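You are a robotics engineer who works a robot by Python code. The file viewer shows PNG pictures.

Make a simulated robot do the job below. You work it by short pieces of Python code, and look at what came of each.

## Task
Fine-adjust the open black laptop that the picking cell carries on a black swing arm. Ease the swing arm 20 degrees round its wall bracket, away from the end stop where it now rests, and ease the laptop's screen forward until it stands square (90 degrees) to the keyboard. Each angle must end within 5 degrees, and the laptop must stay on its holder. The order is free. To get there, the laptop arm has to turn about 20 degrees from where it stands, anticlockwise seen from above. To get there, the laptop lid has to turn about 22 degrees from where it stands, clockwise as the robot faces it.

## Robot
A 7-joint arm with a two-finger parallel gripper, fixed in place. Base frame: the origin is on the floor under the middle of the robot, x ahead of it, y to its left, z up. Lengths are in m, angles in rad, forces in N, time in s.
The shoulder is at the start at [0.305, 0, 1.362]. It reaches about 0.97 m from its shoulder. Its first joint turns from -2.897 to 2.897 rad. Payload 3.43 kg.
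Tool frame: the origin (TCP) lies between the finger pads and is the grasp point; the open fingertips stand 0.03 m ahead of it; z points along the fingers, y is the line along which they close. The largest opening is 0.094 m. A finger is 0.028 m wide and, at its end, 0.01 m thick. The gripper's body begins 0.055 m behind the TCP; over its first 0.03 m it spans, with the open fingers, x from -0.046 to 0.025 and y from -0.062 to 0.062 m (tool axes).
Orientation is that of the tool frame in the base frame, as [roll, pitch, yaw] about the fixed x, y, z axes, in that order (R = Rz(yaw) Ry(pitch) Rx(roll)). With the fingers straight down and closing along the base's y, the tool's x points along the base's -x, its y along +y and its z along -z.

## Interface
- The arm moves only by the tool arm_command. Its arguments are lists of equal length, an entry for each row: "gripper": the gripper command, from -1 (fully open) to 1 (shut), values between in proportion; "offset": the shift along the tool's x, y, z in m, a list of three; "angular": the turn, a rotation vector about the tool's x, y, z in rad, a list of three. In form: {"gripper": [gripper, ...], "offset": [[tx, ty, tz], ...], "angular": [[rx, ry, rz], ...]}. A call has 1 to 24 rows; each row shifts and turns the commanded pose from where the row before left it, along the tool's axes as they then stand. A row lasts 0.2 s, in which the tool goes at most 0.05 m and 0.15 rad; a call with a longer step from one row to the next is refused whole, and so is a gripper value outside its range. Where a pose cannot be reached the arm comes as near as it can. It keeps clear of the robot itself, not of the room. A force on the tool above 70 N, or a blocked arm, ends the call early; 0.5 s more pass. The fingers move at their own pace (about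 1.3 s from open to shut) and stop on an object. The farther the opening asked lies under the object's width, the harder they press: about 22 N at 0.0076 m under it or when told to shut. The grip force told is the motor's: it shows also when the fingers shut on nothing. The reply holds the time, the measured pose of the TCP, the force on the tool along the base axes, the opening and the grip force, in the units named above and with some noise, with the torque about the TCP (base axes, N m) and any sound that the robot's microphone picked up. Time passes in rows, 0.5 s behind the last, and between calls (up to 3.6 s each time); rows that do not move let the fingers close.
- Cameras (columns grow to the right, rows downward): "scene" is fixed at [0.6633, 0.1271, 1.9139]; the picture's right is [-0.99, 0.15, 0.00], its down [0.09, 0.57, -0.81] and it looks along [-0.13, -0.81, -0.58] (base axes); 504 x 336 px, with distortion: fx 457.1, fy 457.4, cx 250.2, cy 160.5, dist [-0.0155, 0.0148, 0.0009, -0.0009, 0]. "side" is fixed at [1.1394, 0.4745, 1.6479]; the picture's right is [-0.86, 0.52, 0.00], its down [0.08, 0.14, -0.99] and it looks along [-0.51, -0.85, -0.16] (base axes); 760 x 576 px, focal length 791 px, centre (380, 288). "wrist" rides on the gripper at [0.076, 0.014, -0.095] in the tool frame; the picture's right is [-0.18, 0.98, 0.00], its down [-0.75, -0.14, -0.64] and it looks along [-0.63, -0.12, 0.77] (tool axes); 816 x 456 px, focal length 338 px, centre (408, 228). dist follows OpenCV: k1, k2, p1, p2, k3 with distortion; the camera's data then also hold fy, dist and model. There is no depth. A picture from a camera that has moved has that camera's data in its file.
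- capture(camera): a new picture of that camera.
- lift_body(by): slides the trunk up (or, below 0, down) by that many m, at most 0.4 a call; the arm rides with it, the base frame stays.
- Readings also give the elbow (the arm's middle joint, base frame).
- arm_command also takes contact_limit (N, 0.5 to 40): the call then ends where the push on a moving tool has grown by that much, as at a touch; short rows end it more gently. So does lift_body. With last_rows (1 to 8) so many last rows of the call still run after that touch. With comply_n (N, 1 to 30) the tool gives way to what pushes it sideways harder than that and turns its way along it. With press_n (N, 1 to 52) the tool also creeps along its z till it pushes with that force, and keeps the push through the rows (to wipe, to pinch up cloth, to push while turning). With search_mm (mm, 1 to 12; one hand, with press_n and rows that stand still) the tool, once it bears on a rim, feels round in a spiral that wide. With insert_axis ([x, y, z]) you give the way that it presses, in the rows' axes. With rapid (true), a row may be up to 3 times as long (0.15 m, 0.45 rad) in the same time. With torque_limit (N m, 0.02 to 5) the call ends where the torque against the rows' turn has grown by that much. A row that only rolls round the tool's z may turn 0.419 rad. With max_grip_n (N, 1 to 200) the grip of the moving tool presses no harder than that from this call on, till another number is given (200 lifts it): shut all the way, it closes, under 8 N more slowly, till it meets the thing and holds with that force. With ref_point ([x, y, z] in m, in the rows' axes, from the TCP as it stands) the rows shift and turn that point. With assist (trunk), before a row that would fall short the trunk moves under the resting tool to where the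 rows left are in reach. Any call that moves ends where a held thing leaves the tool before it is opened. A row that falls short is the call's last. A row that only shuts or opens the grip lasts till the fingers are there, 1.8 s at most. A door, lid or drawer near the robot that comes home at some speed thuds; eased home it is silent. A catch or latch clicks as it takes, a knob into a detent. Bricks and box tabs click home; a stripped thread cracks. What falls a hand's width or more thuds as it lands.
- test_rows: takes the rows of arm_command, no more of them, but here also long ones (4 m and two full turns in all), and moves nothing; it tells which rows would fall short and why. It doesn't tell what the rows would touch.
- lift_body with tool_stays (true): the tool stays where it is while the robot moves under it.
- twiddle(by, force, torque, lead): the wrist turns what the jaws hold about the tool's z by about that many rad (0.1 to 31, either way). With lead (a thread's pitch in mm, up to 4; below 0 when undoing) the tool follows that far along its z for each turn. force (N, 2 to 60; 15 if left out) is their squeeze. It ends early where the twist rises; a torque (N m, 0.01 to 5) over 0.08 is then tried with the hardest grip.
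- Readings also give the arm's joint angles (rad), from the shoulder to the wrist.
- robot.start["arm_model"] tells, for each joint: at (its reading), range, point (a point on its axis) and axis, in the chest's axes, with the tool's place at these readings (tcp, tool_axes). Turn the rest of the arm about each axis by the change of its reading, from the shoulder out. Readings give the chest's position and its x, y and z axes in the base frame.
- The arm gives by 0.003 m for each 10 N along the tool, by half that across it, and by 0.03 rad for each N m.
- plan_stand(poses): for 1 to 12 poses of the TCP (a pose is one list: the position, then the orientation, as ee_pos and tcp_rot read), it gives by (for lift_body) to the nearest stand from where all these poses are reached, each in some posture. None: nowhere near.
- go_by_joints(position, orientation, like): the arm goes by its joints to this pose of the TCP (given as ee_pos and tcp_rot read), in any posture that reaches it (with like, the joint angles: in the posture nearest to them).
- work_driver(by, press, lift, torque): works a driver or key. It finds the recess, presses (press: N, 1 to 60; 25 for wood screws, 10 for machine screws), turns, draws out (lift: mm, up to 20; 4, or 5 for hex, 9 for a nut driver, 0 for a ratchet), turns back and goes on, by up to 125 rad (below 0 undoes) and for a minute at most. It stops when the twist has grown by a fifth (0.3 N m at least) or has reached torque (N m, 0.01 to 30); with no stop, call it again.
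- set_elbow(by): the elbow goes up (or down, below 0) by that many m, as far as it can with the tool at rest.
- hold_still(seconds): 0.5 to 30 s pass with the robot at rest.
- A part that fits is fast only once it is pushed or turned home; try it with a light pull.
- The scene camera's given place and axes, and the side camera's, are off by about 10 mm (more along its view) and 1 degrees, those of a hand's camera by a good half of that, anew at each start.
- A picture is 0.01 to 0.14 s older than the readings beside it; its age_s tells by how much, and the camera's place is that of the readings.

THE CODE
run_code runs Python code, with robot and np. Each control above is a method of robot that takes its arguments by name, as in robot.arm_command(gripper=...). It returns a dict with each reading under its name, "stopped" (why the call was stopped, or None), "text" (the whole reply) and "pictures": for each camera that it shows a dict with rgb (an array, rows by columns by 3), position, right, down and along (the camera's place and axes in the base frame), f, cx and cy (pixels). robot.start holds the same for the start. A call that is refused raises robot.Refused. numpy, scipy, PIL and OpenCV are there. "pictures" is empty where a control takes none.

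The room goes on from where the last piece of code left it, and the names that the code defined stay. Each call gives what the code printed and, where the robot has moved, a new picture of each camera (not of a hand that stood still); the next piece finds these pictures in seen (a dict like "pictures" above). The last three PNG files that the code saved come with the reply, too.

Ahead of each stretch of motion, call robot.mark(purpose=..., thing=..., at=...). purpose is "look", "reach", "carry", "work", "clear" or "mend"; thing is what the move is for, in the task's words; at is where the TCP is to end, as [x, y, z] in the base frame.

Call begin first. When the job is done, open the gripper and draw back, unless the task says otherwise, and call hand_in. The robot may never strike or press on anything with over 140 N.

Request:
begin()

```text
The code runs in /workdir/runs/start0.
t: 0.0
ee_pos: [0.4478, -0.3669, 1.5214]
tcp_rot: [-3.141, -0.002, -3.14]
force: [0.5, 0.7, 0.3]
ft_torque: [-0.03, 0.01, 0.02]
finger_gap: 0.094
gripper_force: 0.0
joint angles: [0.192, 2.089, 0.997, 1.792, 0.895, 1.929, 0.873]
elbow: [0.6308, -0.098, 1.5793]
trunk travel left (down, up): [-0.477, 0.013]
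chest position: [0.3067, -0.0004, 1.3601]
chest axes: [[1.0, 0.0004, -0.0014], [-0.0004, 1.0, 0.0004], [0.0014, -0.0004, 1.0]]
at 0 s; pictures: scene, wrist, side
```

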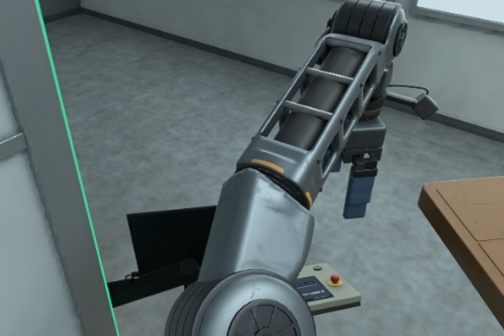

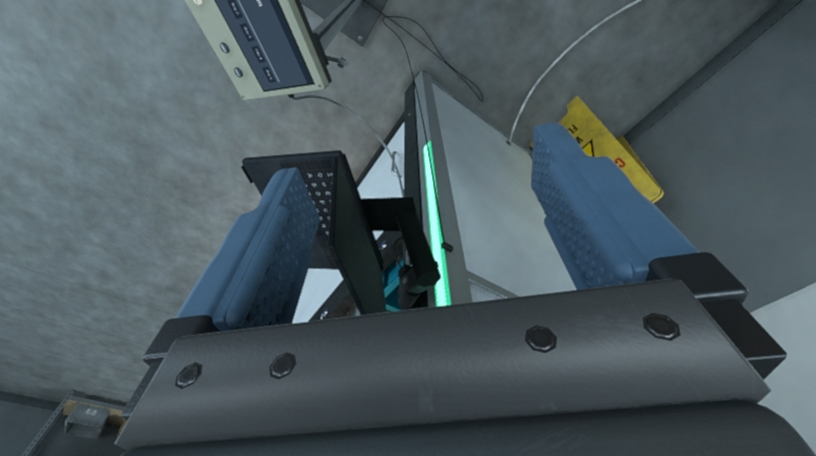

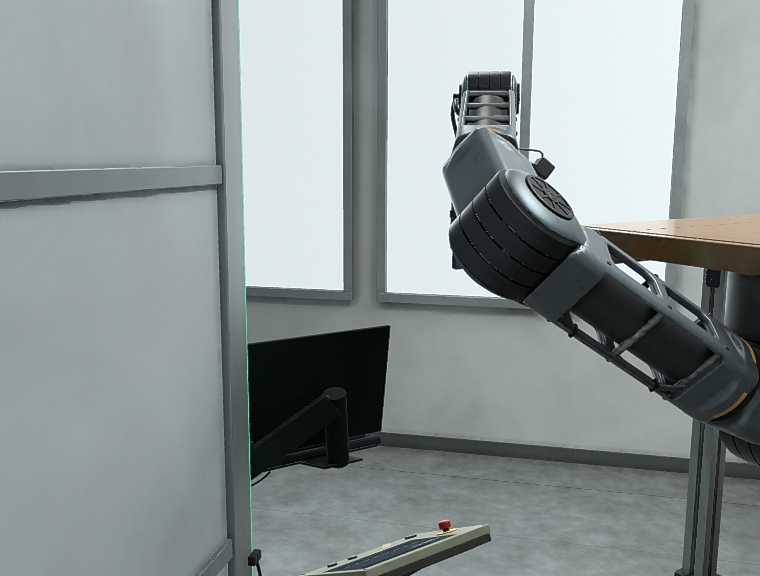

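```python
from PIL import Image
import cv2, os
print(os.getcwd())
S=robot.start
print(S.keys())
for k,v in S['pictures'].items():
    print(k,{a:(b if a!='rgb' else b.shape) for a,b in v.items()})
print(S['arm_model'])
def crop(p,box,sc,name,gamma=1.0):
    im=p['rgb'][box[1]:box[3],box[0]:box[2]].astype(np.float32)/255
    im=im**gamma
    im=cv2.resize(im,None,fx=sc,fy=sc,interpolation=cv2.INTER_CUBIC)
    Image.fromarray((np.clip(im,0,1)*255).astype(np.uint8)).save(name)
P0=S['pictures']
crop(P0['side'],(220,300,520,576),4,'a.png',0.5)
crop(P0['wrist'],(220,100,500,330),4,'b.png',0.55)
crop(P0['scene'],(80,170,380,336),4,'c.png',0.55)
```

```text
/workdir/runs/start0
dict_keys(['stopped', 'text', 't', 'ee_pos', 'tcp_rot', 'force', 'ft_torque', 'finger_gap', 'gripper_force', 'joint angles', 'elbow', 'trunk travel left (down, up)', 'chest position', 'chest axes', 'pictures', 'arm_model'])
scene {'position': array([0.6633, 0.1271, 1.9139]), 'right': array([-0.988 ,  0.1543,  0.    ]), 'down': array([ 0.0894,  0.5728, -0.8148]), 'along': array([-0.1257, -0.805 , -0.5798]), 'f': 457.1, 'cx': 250.2, 'cy': 160.5, 'fy': 457.4, 'dist': array([-0.0155,  0.0148,  0.0009, -0.0009,  0.    ]), 'model': 'radial', 'age_s': 0.092, 'rgb': (336, 504, 3)}
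wrist {'position': array([ 0.3725, -0.3539,  1.6173]), 'right': array([ 0.1813,  0.9834, -0.0013]), 'down': array([ 0.7546, -0.1384,  0.6415]), 'along': array([ 0.6306, -0.1172, -0.7672]), 'f': 338.5, 'cx': 408.0, 'cy': 228.0, 'age_s': 0.032, 'rgb': (456, 816, 3)}
side {'position': array([1.1394, 0.4745, 1.6479]), 'right': array([-0.857 ,  0.5152,  0.    ]), 'down': array([ 0.0846,  0.1407, -0.9864]), 'along': array([-0.5082, -0.8454, -0.1641]), 'f': 791.3, 'cx': 380.0, 'cy': 288.0, 'age_s': 0.062, 'rgb': (576, 760, 3)}
{'at': [0.19199, 2.08846, 0.99711, 1.7928, 0.89448, 1.92929, 0.87319], 'range': [[-2.86234, 2.86234], [-1.46608, 2.16421], [-2.56563, 2.56563], [0.03491, 2.56563], [-2.86234, 2.86234], [-2.00713, 2.00713], [-3.00197, 3.00197]], 'point': [[-0.0021, 0.0005, 0.1013], [-0.0019, 0.0005, 0.0013], [0.1011, -0.0195, 0.0612], [0.3248, -0.0964, 0.2195], [0.2848, -0.1914, 0.2825], [0.1387, -0.3657, 0.3677], [0.1388, -0.3658, 0.2977]], 'axis': [[0.0014, -0.0004, -1.0], [-0.1908, -0.9816, 0.0001], [0.8523, -0.1656, 0.4962], [0.3055, -0.6123, -0.7292], [-0.6018, -0.7177, 0.3505], [0.7667, -0.6419, 0.002], [0.0018, -0.001, -1.0]], 'slides': [False, False, False, False, False, False, False], 'tcp': [0.139, -0.3659, 0.1627], 'tool_axes': [[-1.0, -0.0005, -0.0018], [-0.0005, 1.0, -0.001], [0.0018, -0.001, -1.0]]}
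at 0 s; pictures: a.png, b.png, c.png
```

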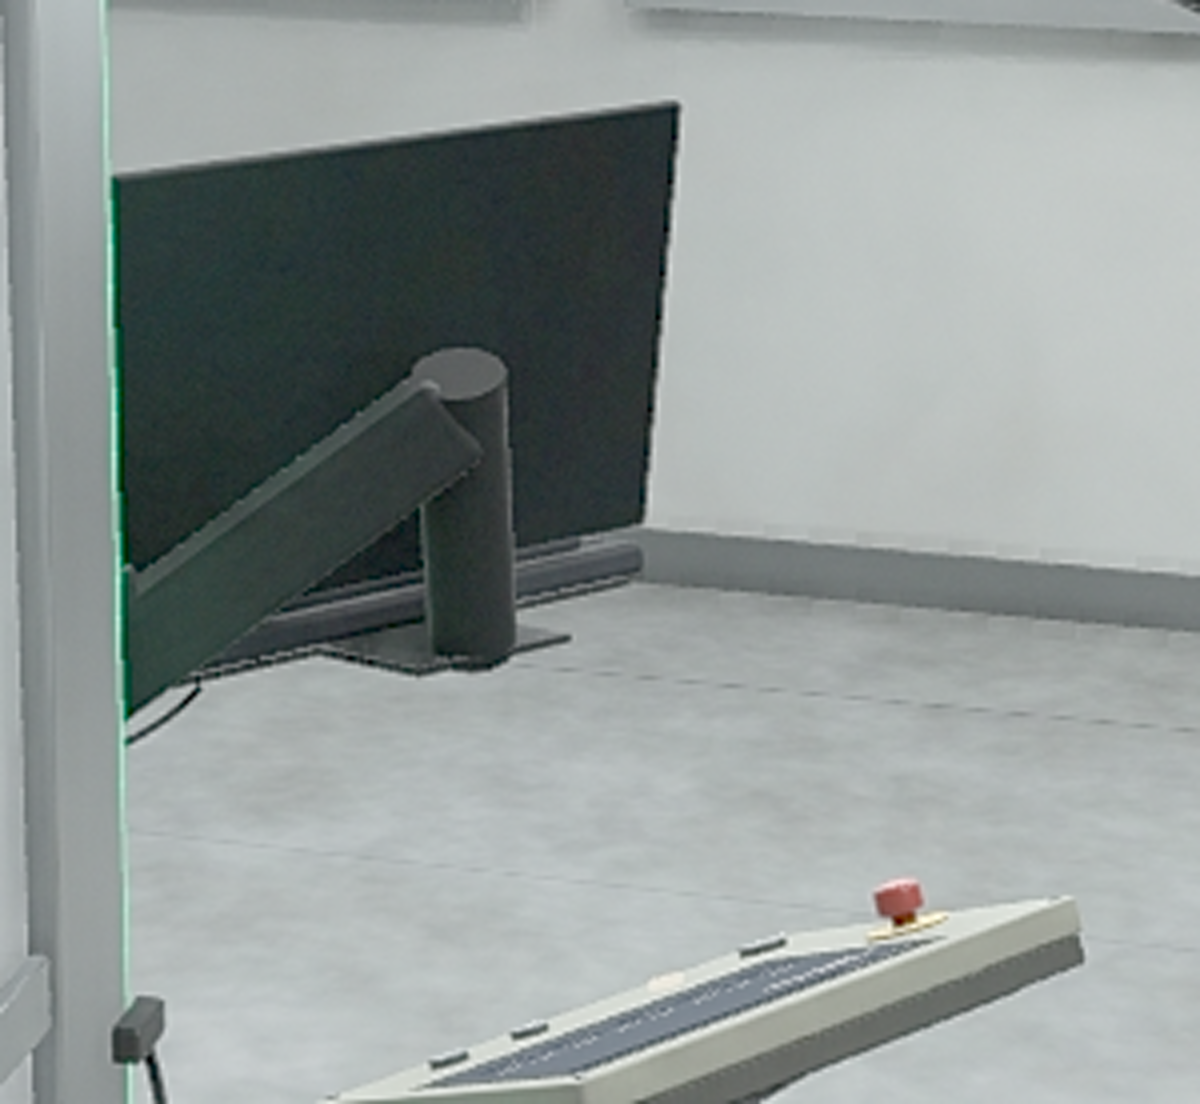

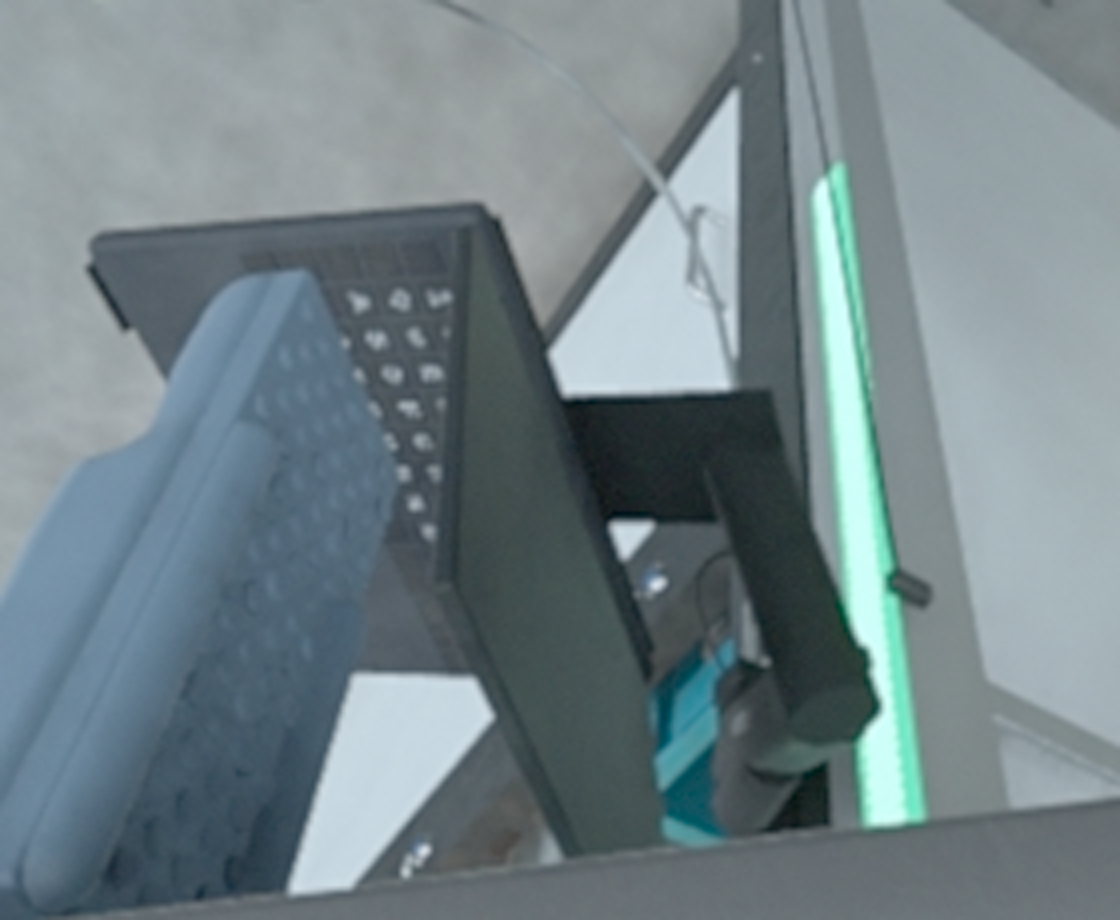

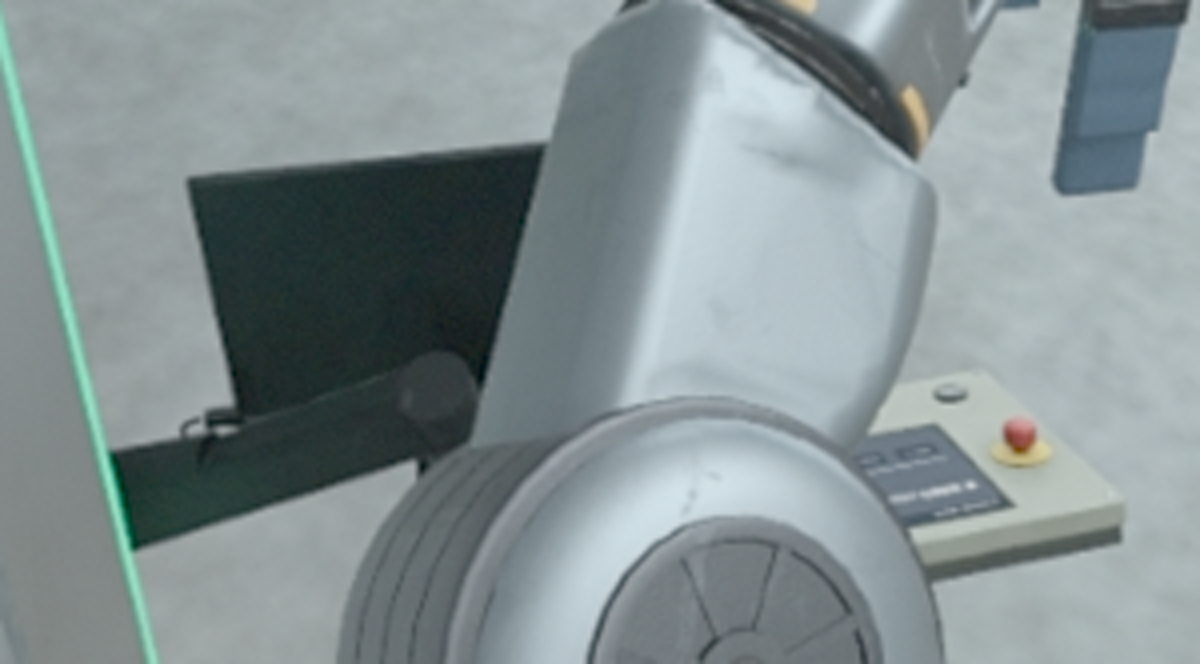

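```python
def ray(p,u,v):
    if 'dist' in p:
        K=np.array([[p['f'],0,p['cx']],[0,p['fy'],p['cy']],[0,0,1]])
        xy=cv2.undistortPoints(np.array([[[u,v]]],float),K,np.array(p['dist']))[0,0]
    else:
        xy=[(u-p['cx'])/p['f'],(v-p['cy'])/p['f']]
    d=xy[0]*np.array(p['right'])+xy[1]*np.array(p['down'])+np.array(p['along'])
    return np.array(p['position']),d/np.linalg.norm(d)
def proj(p,X):
    X=np.atleast_2d(X)-p['position']
    c=np.stack([X@p['right'],X@p['down'],X@p['along']],1)
    if 'dist' in p:
        K=np.array([[p['f'],0,p['cx']],[0,p['fy'],p['cy']],[0,0,1]])
        return cv2.projectPoints(c,np.zeros(3),np.zeros(3),K,np.array(p['dist']))[0][:,0]
    return np.stack([p['cx']+p['f']*c[:,0]/c[:,2],p['cy']+p['f']*c[:,1]/c[:,2]],1)
def tri(*obs):
    A=np.zeros((3,3));b=np.zeros(3);rs=[]
    for p,u,v in obs:
        o,d=ray(p,u,v);M=np.eye(3)-np.outer(d,d);A+=M;b+=M@o;rs.append((o,M))
    X=np.linalg.solve(A,b)
    return X.round(4),[round(float(np.linalg.norm(M@(X-o))),4) for o,M in rs]
def onz(p,u,v,z):
    o,d=ray(p,u,v);return (o+d*(z-o[2])/d[2]).round(4)
sc,wr,sd=P0['scene'],P0['wrist'],P0['side']
print('lid top near',tri((sd,389.7,325.5),(wr,331.2,246.2)))
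print('lid bot near',tri((sd,380.7,430.7),(wr,341,155)))
print('post top',tri((sd,335,393.2),(wr,428,277),(sc,189.5,267)))
print('post top',tri((sd,335,393.2),(wr,428,277)))
print('plate corner',tri((sd,362.5,459.3),(wr,413,197.7)))
print('estop',tri((sd,444.5,524),(sc,335,278)))
z=tri((sd,389.7,325.5),(wr,331.2,246.2))[0][2]
print('far top',onz(sc,127.2,214.5,z),onz(sc,216,205.7,z),onz(sd,248.5,344,z),onz(wr,364,314,z))
```

```text
lid top near (array([ 0.5587, -0.4577,  1.4076]), [0.0052, 0.0052])
lid bot near (array([ 0.5579, -0.4764,  1.2447]), [0.0087, 0.0087])
post top (array([ 0.683 , -0.388 ,  1.3444]), [0.0066, 0.0048, 0.0022])
post top (array([ 0.6826, -0.3892,  1.3452]), [0.0057, 0.0057])
plate corner (array([ 0.6352, -0.399 ,  1.2437]), [0.0065, 0.0065])
estop (array([ 0.3296, -0.6261,  0.9792]), [0.0092, 0.0092])
far top [ 0.7762 -0.4563  1.4076] [ 0.6304 -0.4556  1.4076] [ 0.7698 -0.4717  1.4076] [ 0.6498 -0.4512  1.4076]
at 0 s; pictures: none, as the robot has not moved
```

```python
def horiz(p,u,v):
    o,d=ray(p,u,v);return o[:2],d[:2]/np.linalg.norm(d[:2])
def tri2(*obs):
    A=np.zeros((2,2));b=np.zeros(2)
    for p,u,v in obs:
        o,d=horiz(p,u,v);M=np.eye(2)-np.outer(d,d);A+=M;b+=M@o
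    return np.linalg.solve(A,b)
print('green',tri2((sd,249,450),(sc,80,170)),tri2((sd,249,450),(wr,443,300)),tri2((sc,80,170),(wr,443,300)))
print('sensor',tri((sd,255,557),(wr,447.5,247)))
print('floor wall',onz(wr,425,72,0),onz(wr,530,148,0), onz(wr,405,112,0),onz(wr,356,185,0))
crop(wr,(0,0,816,456),2,'a.png',0.7)
crop(sc,(0,0,504,336),3,'b.png',0.7)
crop(sd,(0,0,760,576),2,'c.png',0.7)
```

```text
green [ 0.80885898 -0.37967627] [ 0.80944721 -0.37815618] [ 0.80840576 -0.37809836]
sensor (array([ 0.8067, -0.3634,  1.1667]), [0.0057, 0.0057])
floor wall [ 0.8167 -0.36    0.    ] [1.2831 0.121  0.    ] [ 0.9794 -0.4825  0.    ] [ 1.3387 -0.8317  0.    ]
at 0 s; pictures: a.png, b.png, c.png
```

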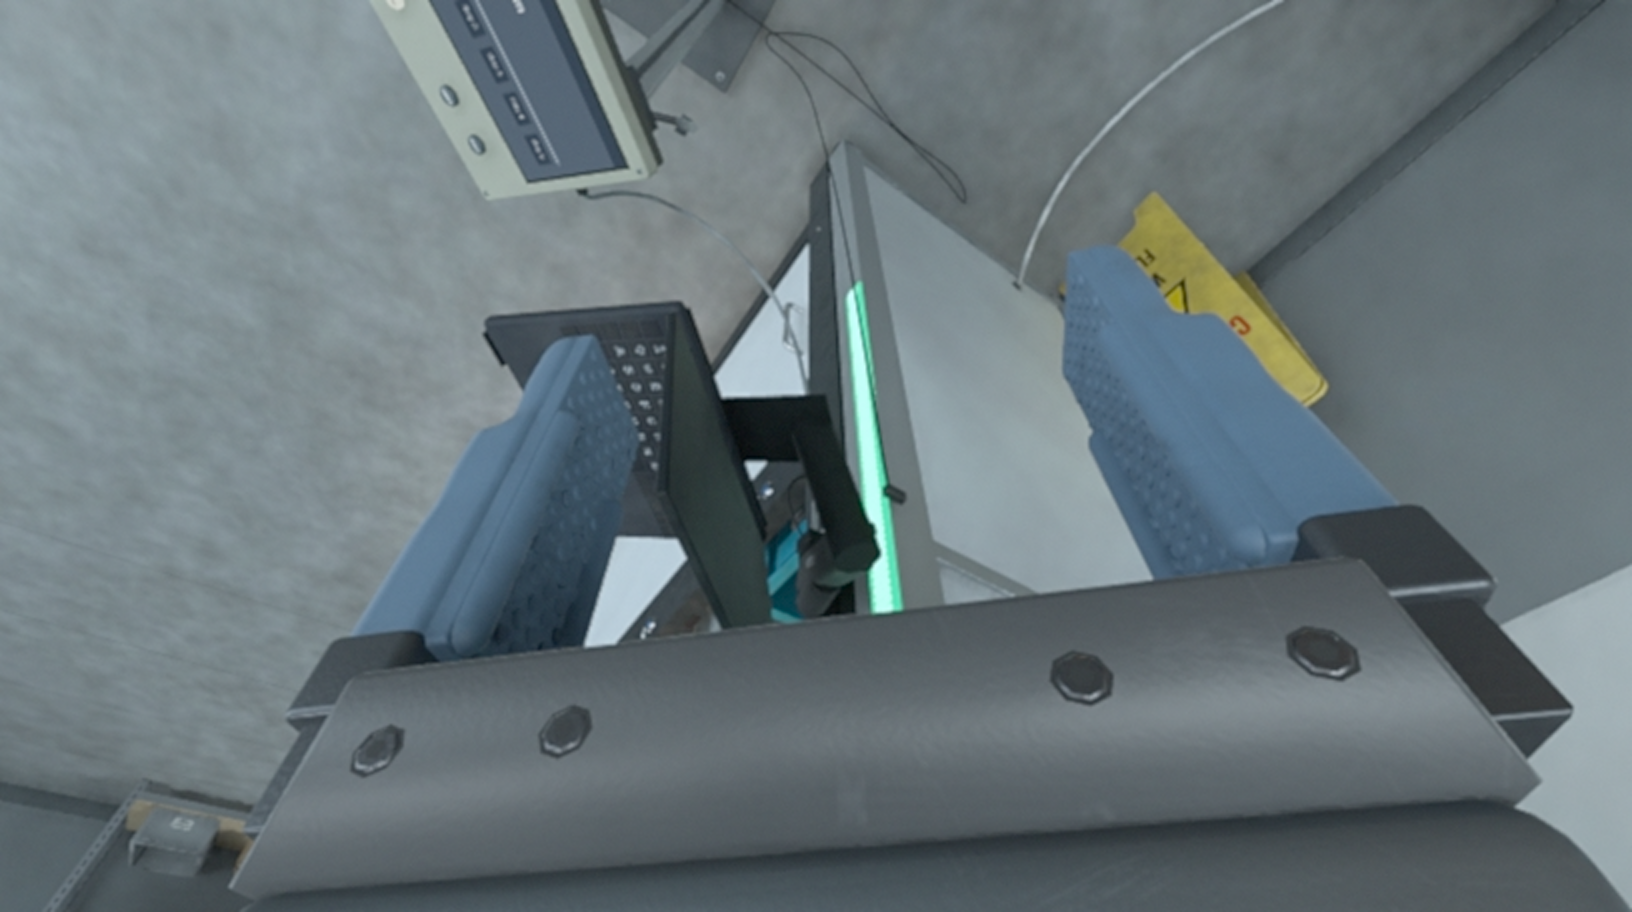

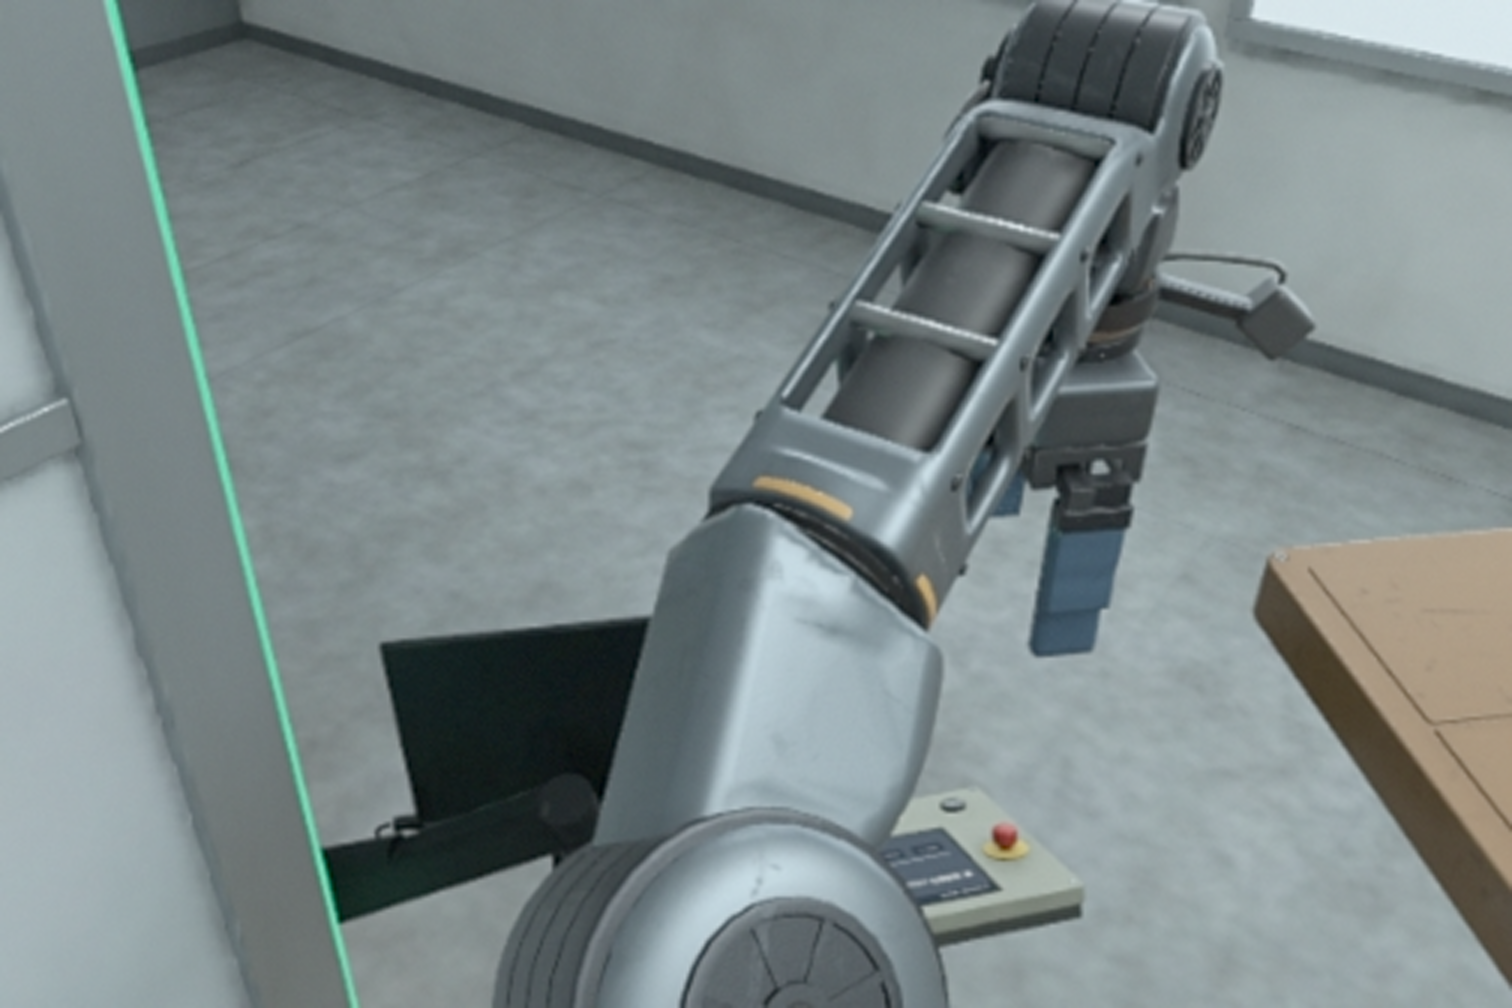

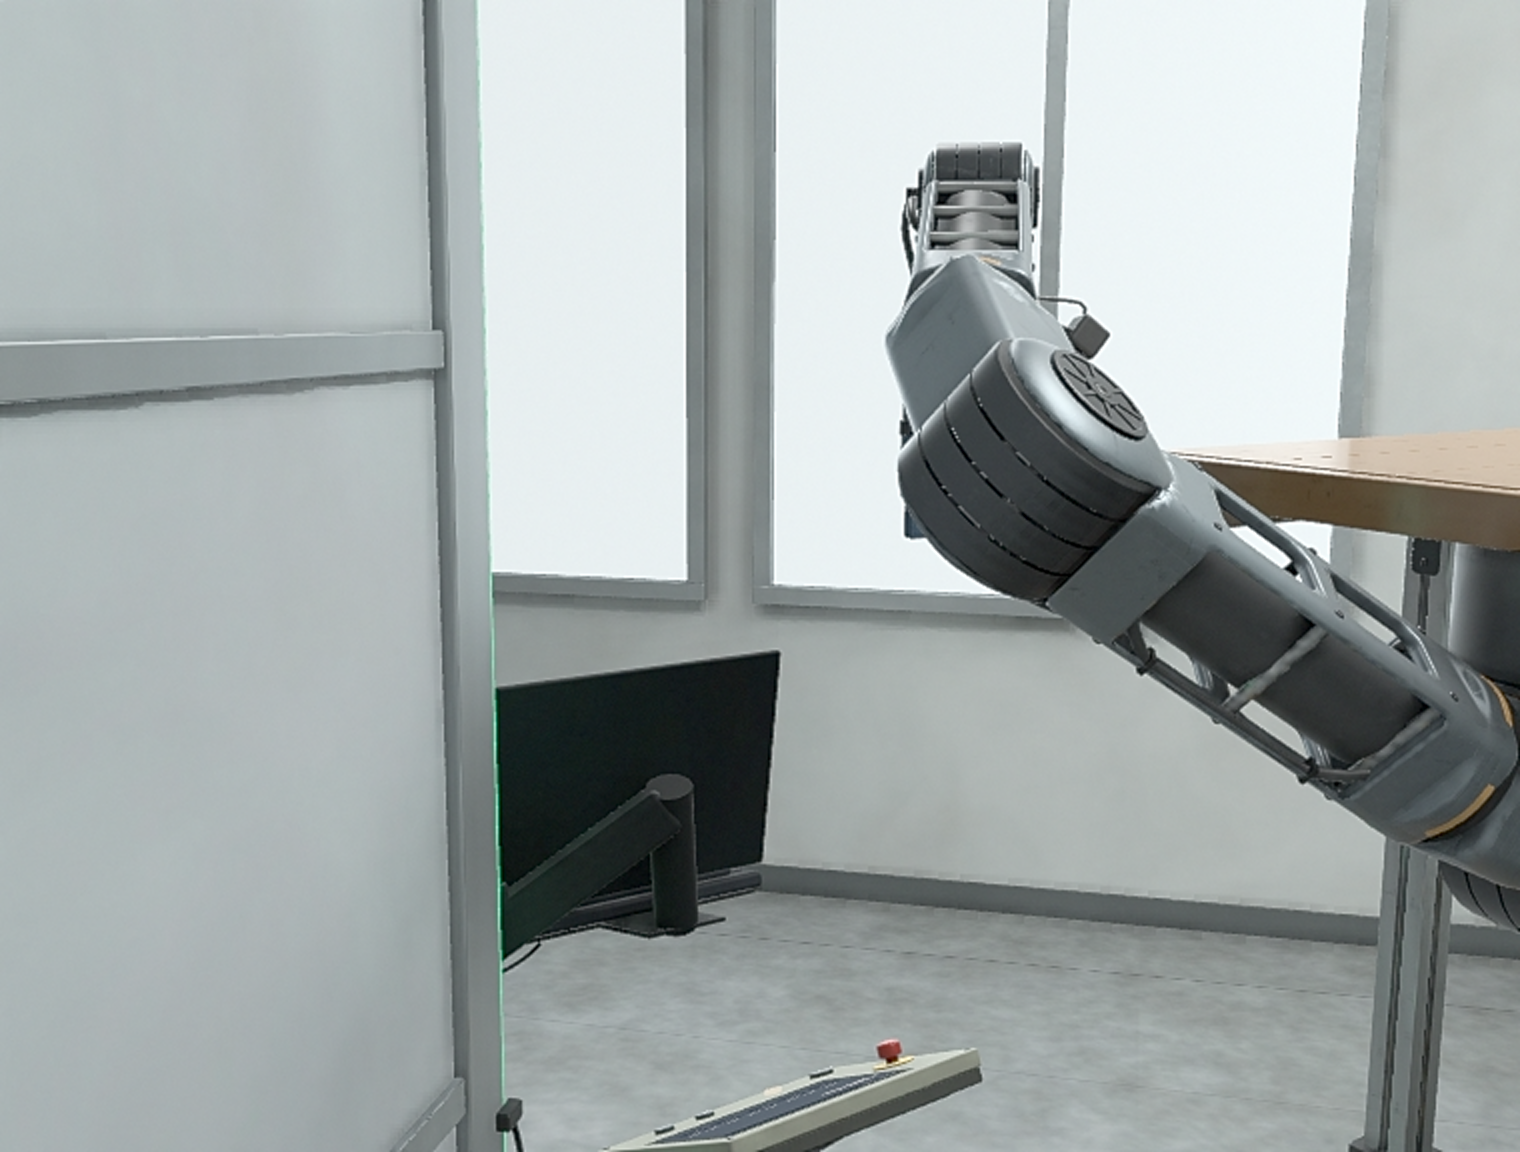

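```python
from scipy.spatial.transform import Rotation as Rot, Slerp
np.set_printoptions(precision=4,suppress=True)
def RR(r): return Rot.from_euler('xyz',r['tcp_rot'])
cmd={'p':np.array(S['ee_pos'],float),'R':RR(S),'g':-1.0}
def rows_for(poses,p0=None,R0=None):
    p=cmd['p'] if p0 is None else p0; R=cmd['R'] if R0 is None else R0
    off=[];ang=[];g=[]
    for pp,Rn,gg in poses:
        off.append(R.inv().apply(np.array(pp)-p).tolist());ang.append((R.inv()*Rn).as_rotvec().tolist());g.append(float(gg))
        p=np.array(pp);R=Rn
    return dict(gripper=g,offset=off,angular=ang)
def line(p1,R1,g1,n,ease=True):
    sl=Slerp([0,1],Rot.concatenate([cmd['R'],R1]))
    out=[]
    for i in range(1,n+1):
        t=i/n; s=0.5*t+0.5*(3*t*t-2*t**3) if ease else t
        s=min(s,1.0)
        out.append((cmd['p']+(np.array(p1)-cmd['p'])*s,sl(s),cmd['g']+(g1-cmd['g'])*s))
    return out
log=[]
def run(poses,**kw):
    r=robot.arm_command(**rows_for(poses),**kw)
    if r['stopped'] or 'comply_n' in kw:
        cmd.update(p=np.array(r['ee_pos'],float),R=RR(r),g=poses[-1][2])
    else:
        cmd.update(p=np.array(poses[-1][0],float),R=poses[-1][1],g=poses[-1][2])
    log.append(r);print(r['text']);return r
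Rdown=Rot.from_matrix(np.diag([-1.,1,-1]))
Rt=lambda a: Rot.from_rotvec([np.radians(a),0,0])*Rdown
print(robot.test_rows(**rows_for([([0.55,-0.41,1.52],Rdown,-1),([0.66,-0.455,1.47],Rt(-7),-1),([0.66,-0.458,1.40],Rt(-7),-1),([0.66,-0.52,1.40],Rt(15),-1),([0.68,-0.39,1.45],Rdown,-1),([0.68,-0.39,1.33],Rdown,-1),([0.68,-0.48,1.33],Rot.from_rotvec([0,0,0.35])*Rdown,-1)]))['text'])
robot.mark(purpose='reach',thing='laptop lid',at=[0.66,-0.458,1.40])
r=run(line([0.54,-0.40,1.52],Rdown,-1,5))
```

```text
every row is in reach
t: 2.2
ee_pos: [0.5381, -0.3989, 1.5221]
tcp_rot: [-3.141, 0.002, -3.141]
force: [-0.3, -0.3, -0.2]
ft_torque: [-0.03, -0.01, -0.02]
finger_gap: 0.094
gripper_force: 0.1
joint angles: [0.194, 2.033, 1.065, 1.588, 1.049, 2.012, 1.117]
elbow: [0.6456, -0.1027, 1.5569]
joints allow a turn about the tool's z of: [1.745, -0.349]
trunk travel left (down, up): [-0.477, 0.013]
chest position: [0.3068, -0.0006, 1.3601]
chest axes: [[1.0, 0.0, -0.0015], [0.0, 1.0, 0.0004], [0.0015, -0.0004, 1.0]]
at 2 s; pictures: scene, wrist, side
```

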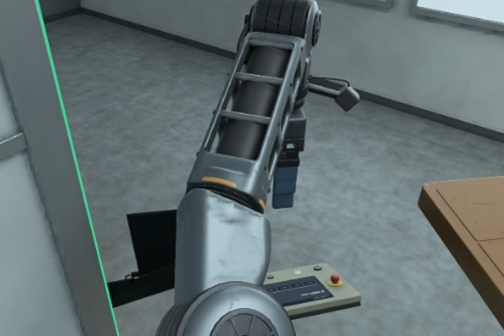

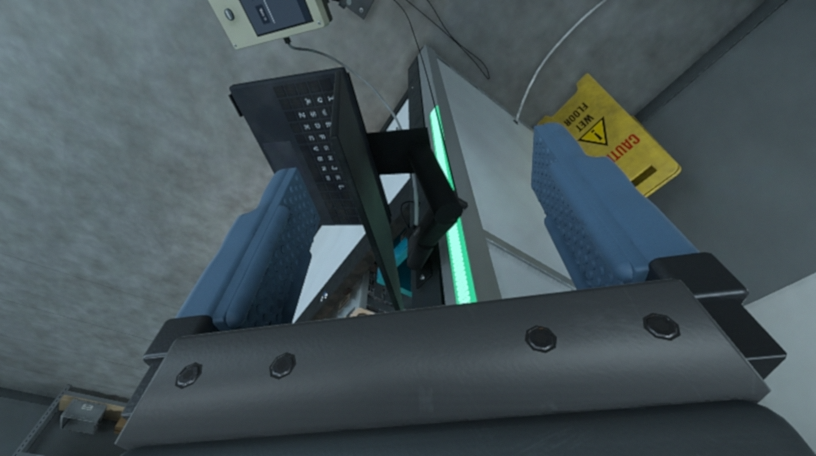

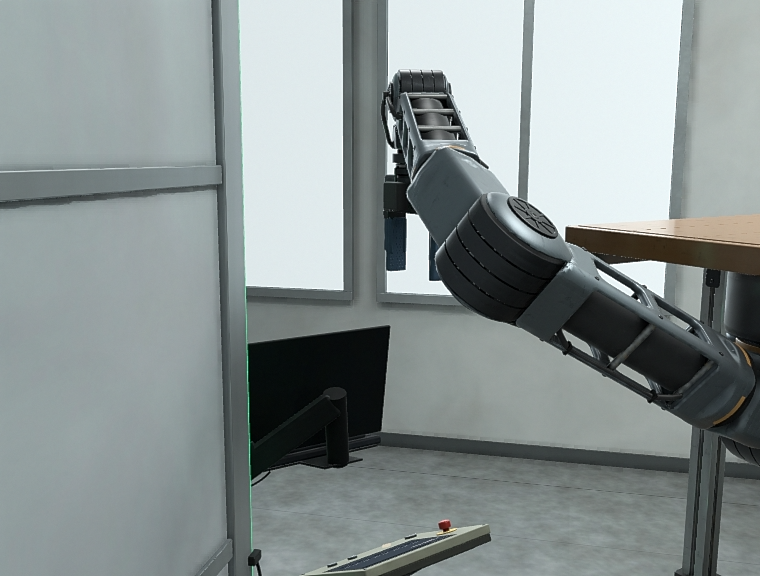

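```python
def avg(cam,n=8):
    ps=[robot.capture(camera=cam)['pictures'][cam] for i in range(n)]
    p=dict(ps[0]);p['rgb']=np.mean([q['rgb'].astype(np.float32) for q in ps],0)
    for k in ['position','right','down','along']: p[k]=np.mean([q[k] for q in ps],0)
    return p
r=robot.capture(camera='wrist');print(r['text'])
P1={c:avg(c) for c in ['wrist','side','scene']}
r=robot.capture(camera='wrist');print(r['text'])
crop(P1['wrist'],(220,50,420,200),6,'a.png',0.5)
crop(P1['wrist'],(330,170,490,320),7,'b.png',0.45)
crop(P1['side'],(240,310,400,490),6,'c.png',0.45)
```

```text
taken
taken
at 2 s; pictures: a.png, b.png, c.png
```

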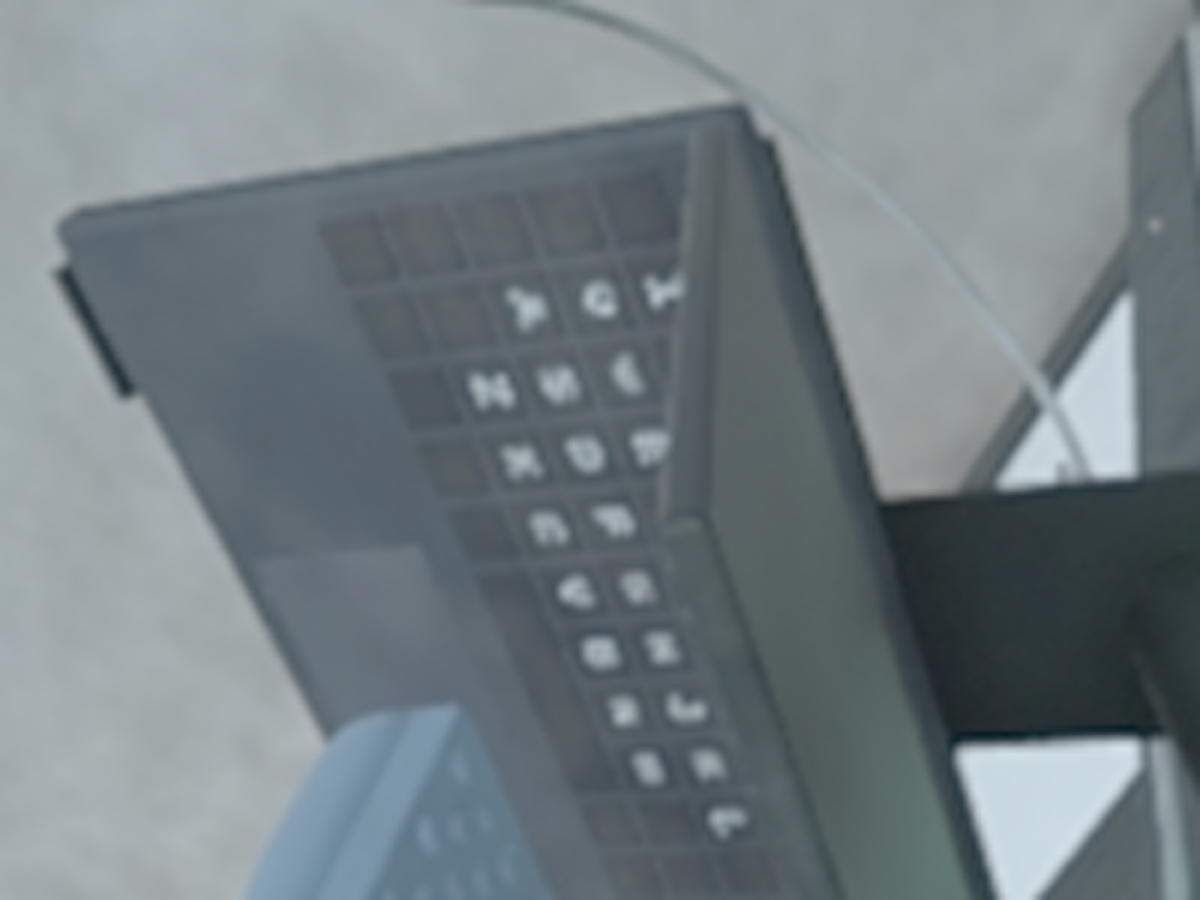

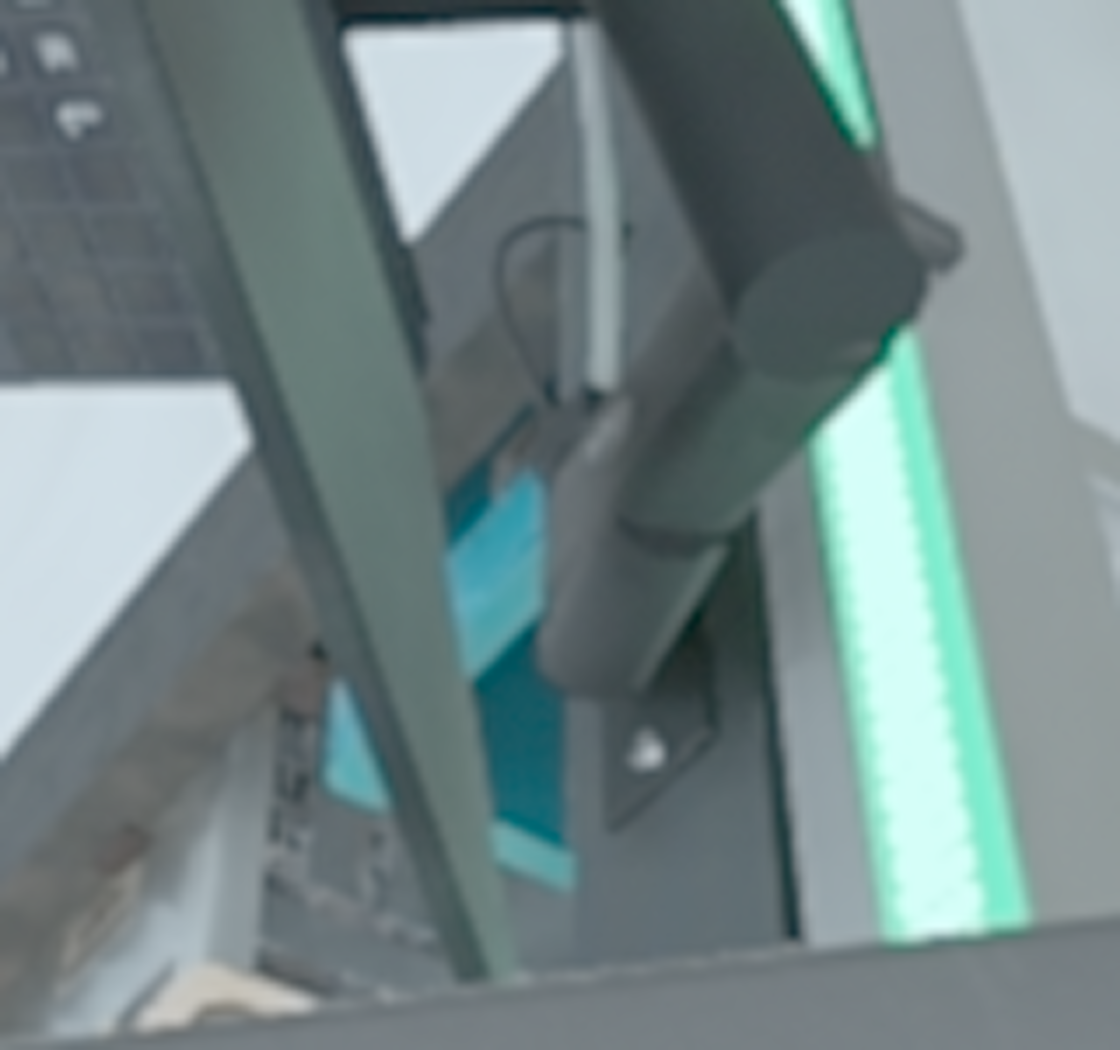

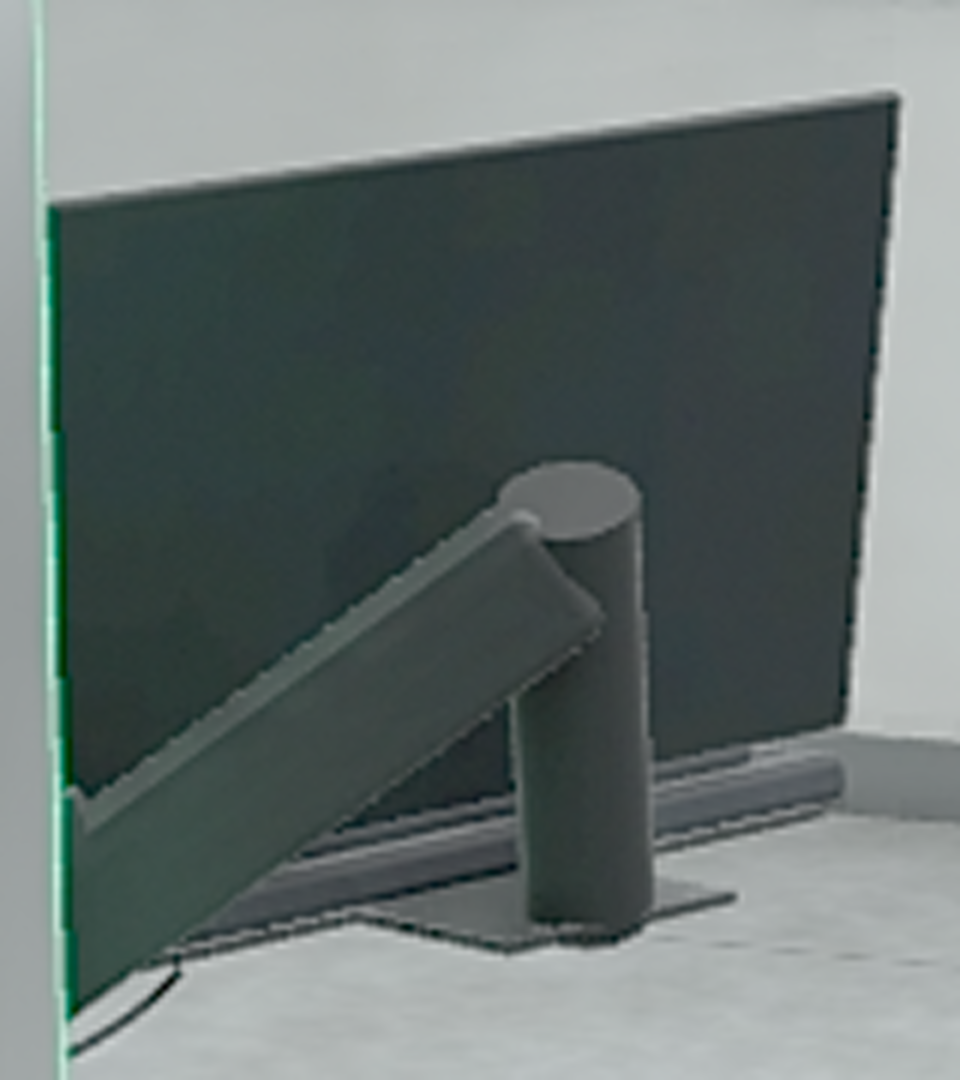

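```python
def C(box,s): return lambda x,y:(box[0]+(x+0.5)/s-0.5,box[1]+(y+0.5)/s-0.5)
w0=C((220,100),4); w1a=C((220,50),6); w1b=C((330,170),7)
W1=P1['wrist']
pts={'lidtop back':(w0(453,586),w1a(706,522)),'A':(w0(358,301),w1a(527,308)),'Q':(w0(400,299),w1a(600,300)),'S':(w0(377,340),w1a(559,384)),'D':(w0(393,376),w1a(587,455)),'F':(w0(408,410),w1a(614,520)),
'frontcorner':(w0(91,237),w1a(60,218)),'lipfar':(w0(124,330),w1a(122,396)),'lipnear':(w0(85,268),w1a(52,273)),'posttop':(w0(832,708),w1b(828,305)),'rearcorner':(w0(485,204),w1a(745,102))}
for k,(a,b) in pts.items(): print(k,tri((wr,*a),(W1,*b)))
print('lid dir',onz(W1,*w1a(706,522),1.41),onz(W1,*w1b(490,975),1.41))
```

```text
lidtop back (array([ 0.544 , -0.4469,  1.4182]), [0.0002, 0.0002])
A (array([ 0.5714, -0.5195,  1.2416]), [0.0002, 0.0002])
Q (array([ 0.5718, -0.505 ,  1.2442]), [0.0001, 0.0001])
S (array([ 0.5854, -0.5181,  1.2435]), [0.0, 0.0])
D (array([ 0.5991, -0.5174,  1.2445]), [0.0, 0.0])
F (array([ 0.6116, -0.5162,  1.2468]), [0.0001, 0.0001])
frontcorner (array([ 0.547 , -0.6106,  1.2134]), [0.0001, 0.0001])
lipfar (array([ 0.5796, -0.6131,  1.2192]), [0.0001, 0.0001])
lipnear (array([ 0.5549, -0.6144,  1.2191]), [0.0, 0.0])
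posttop (array([ 0.6715, -0.3856,  1.3482]), [0.0003, 0.0003])
rearcorner (array([ 0.5443, -0.4683,  1.2454]), [0.0002, 0.0002])
lid dir [ 0.5474 -0.4492  1.41  ] [ 0.7341 -0.4462  1.41  ]
at 2 s; pictures: none, as the robot has not moved
```

```python
r=run(line([0.655,-0.442,1.475],Rt(-8),-0.3,7))
P2={c:avg(c) for c in ['wrist','side','scene']}
crop(P2['wrist'],(180,0,620,320),3,'a.png',0.5)
crop(P2['wrist'],(380,120,540,300),6,'b.png',0.45)
crop(P2['side'],(240,200,440,490),4,'c.png',0.5)
```

```text
t: 4.1
ee_pos: [0.6526, -0.4414, 1.4769]
tcp_rot: [-3.002, 0.001, 3.138]
force: [1.3, -0.1, 0.7]
ft_torque: [-0.03, 0.01, -0.02]
finger_gap: 0.061
gripper_force: 0.0
joint angles: [0.164, 1.908, 1.127, 1.433, 1.292, 1.897, 1.408]
elbow: [0.6688, -0.0969, 1.513]
joints allow a turn about the tool's z of: [1.571, -2.269]
trunk travel left (down, up): [-0.477, 0.013]
chest position: [0.3069, -0.0005, 1.3601]
chest axes: [[1.0, 0.0, -0.0016], [0.0, 1.0, 0.0004], [0.0016, -0.0004, 1.0]]
at 4 s; pictures: scene, wrist, side, a.png, b.png, c.png
```

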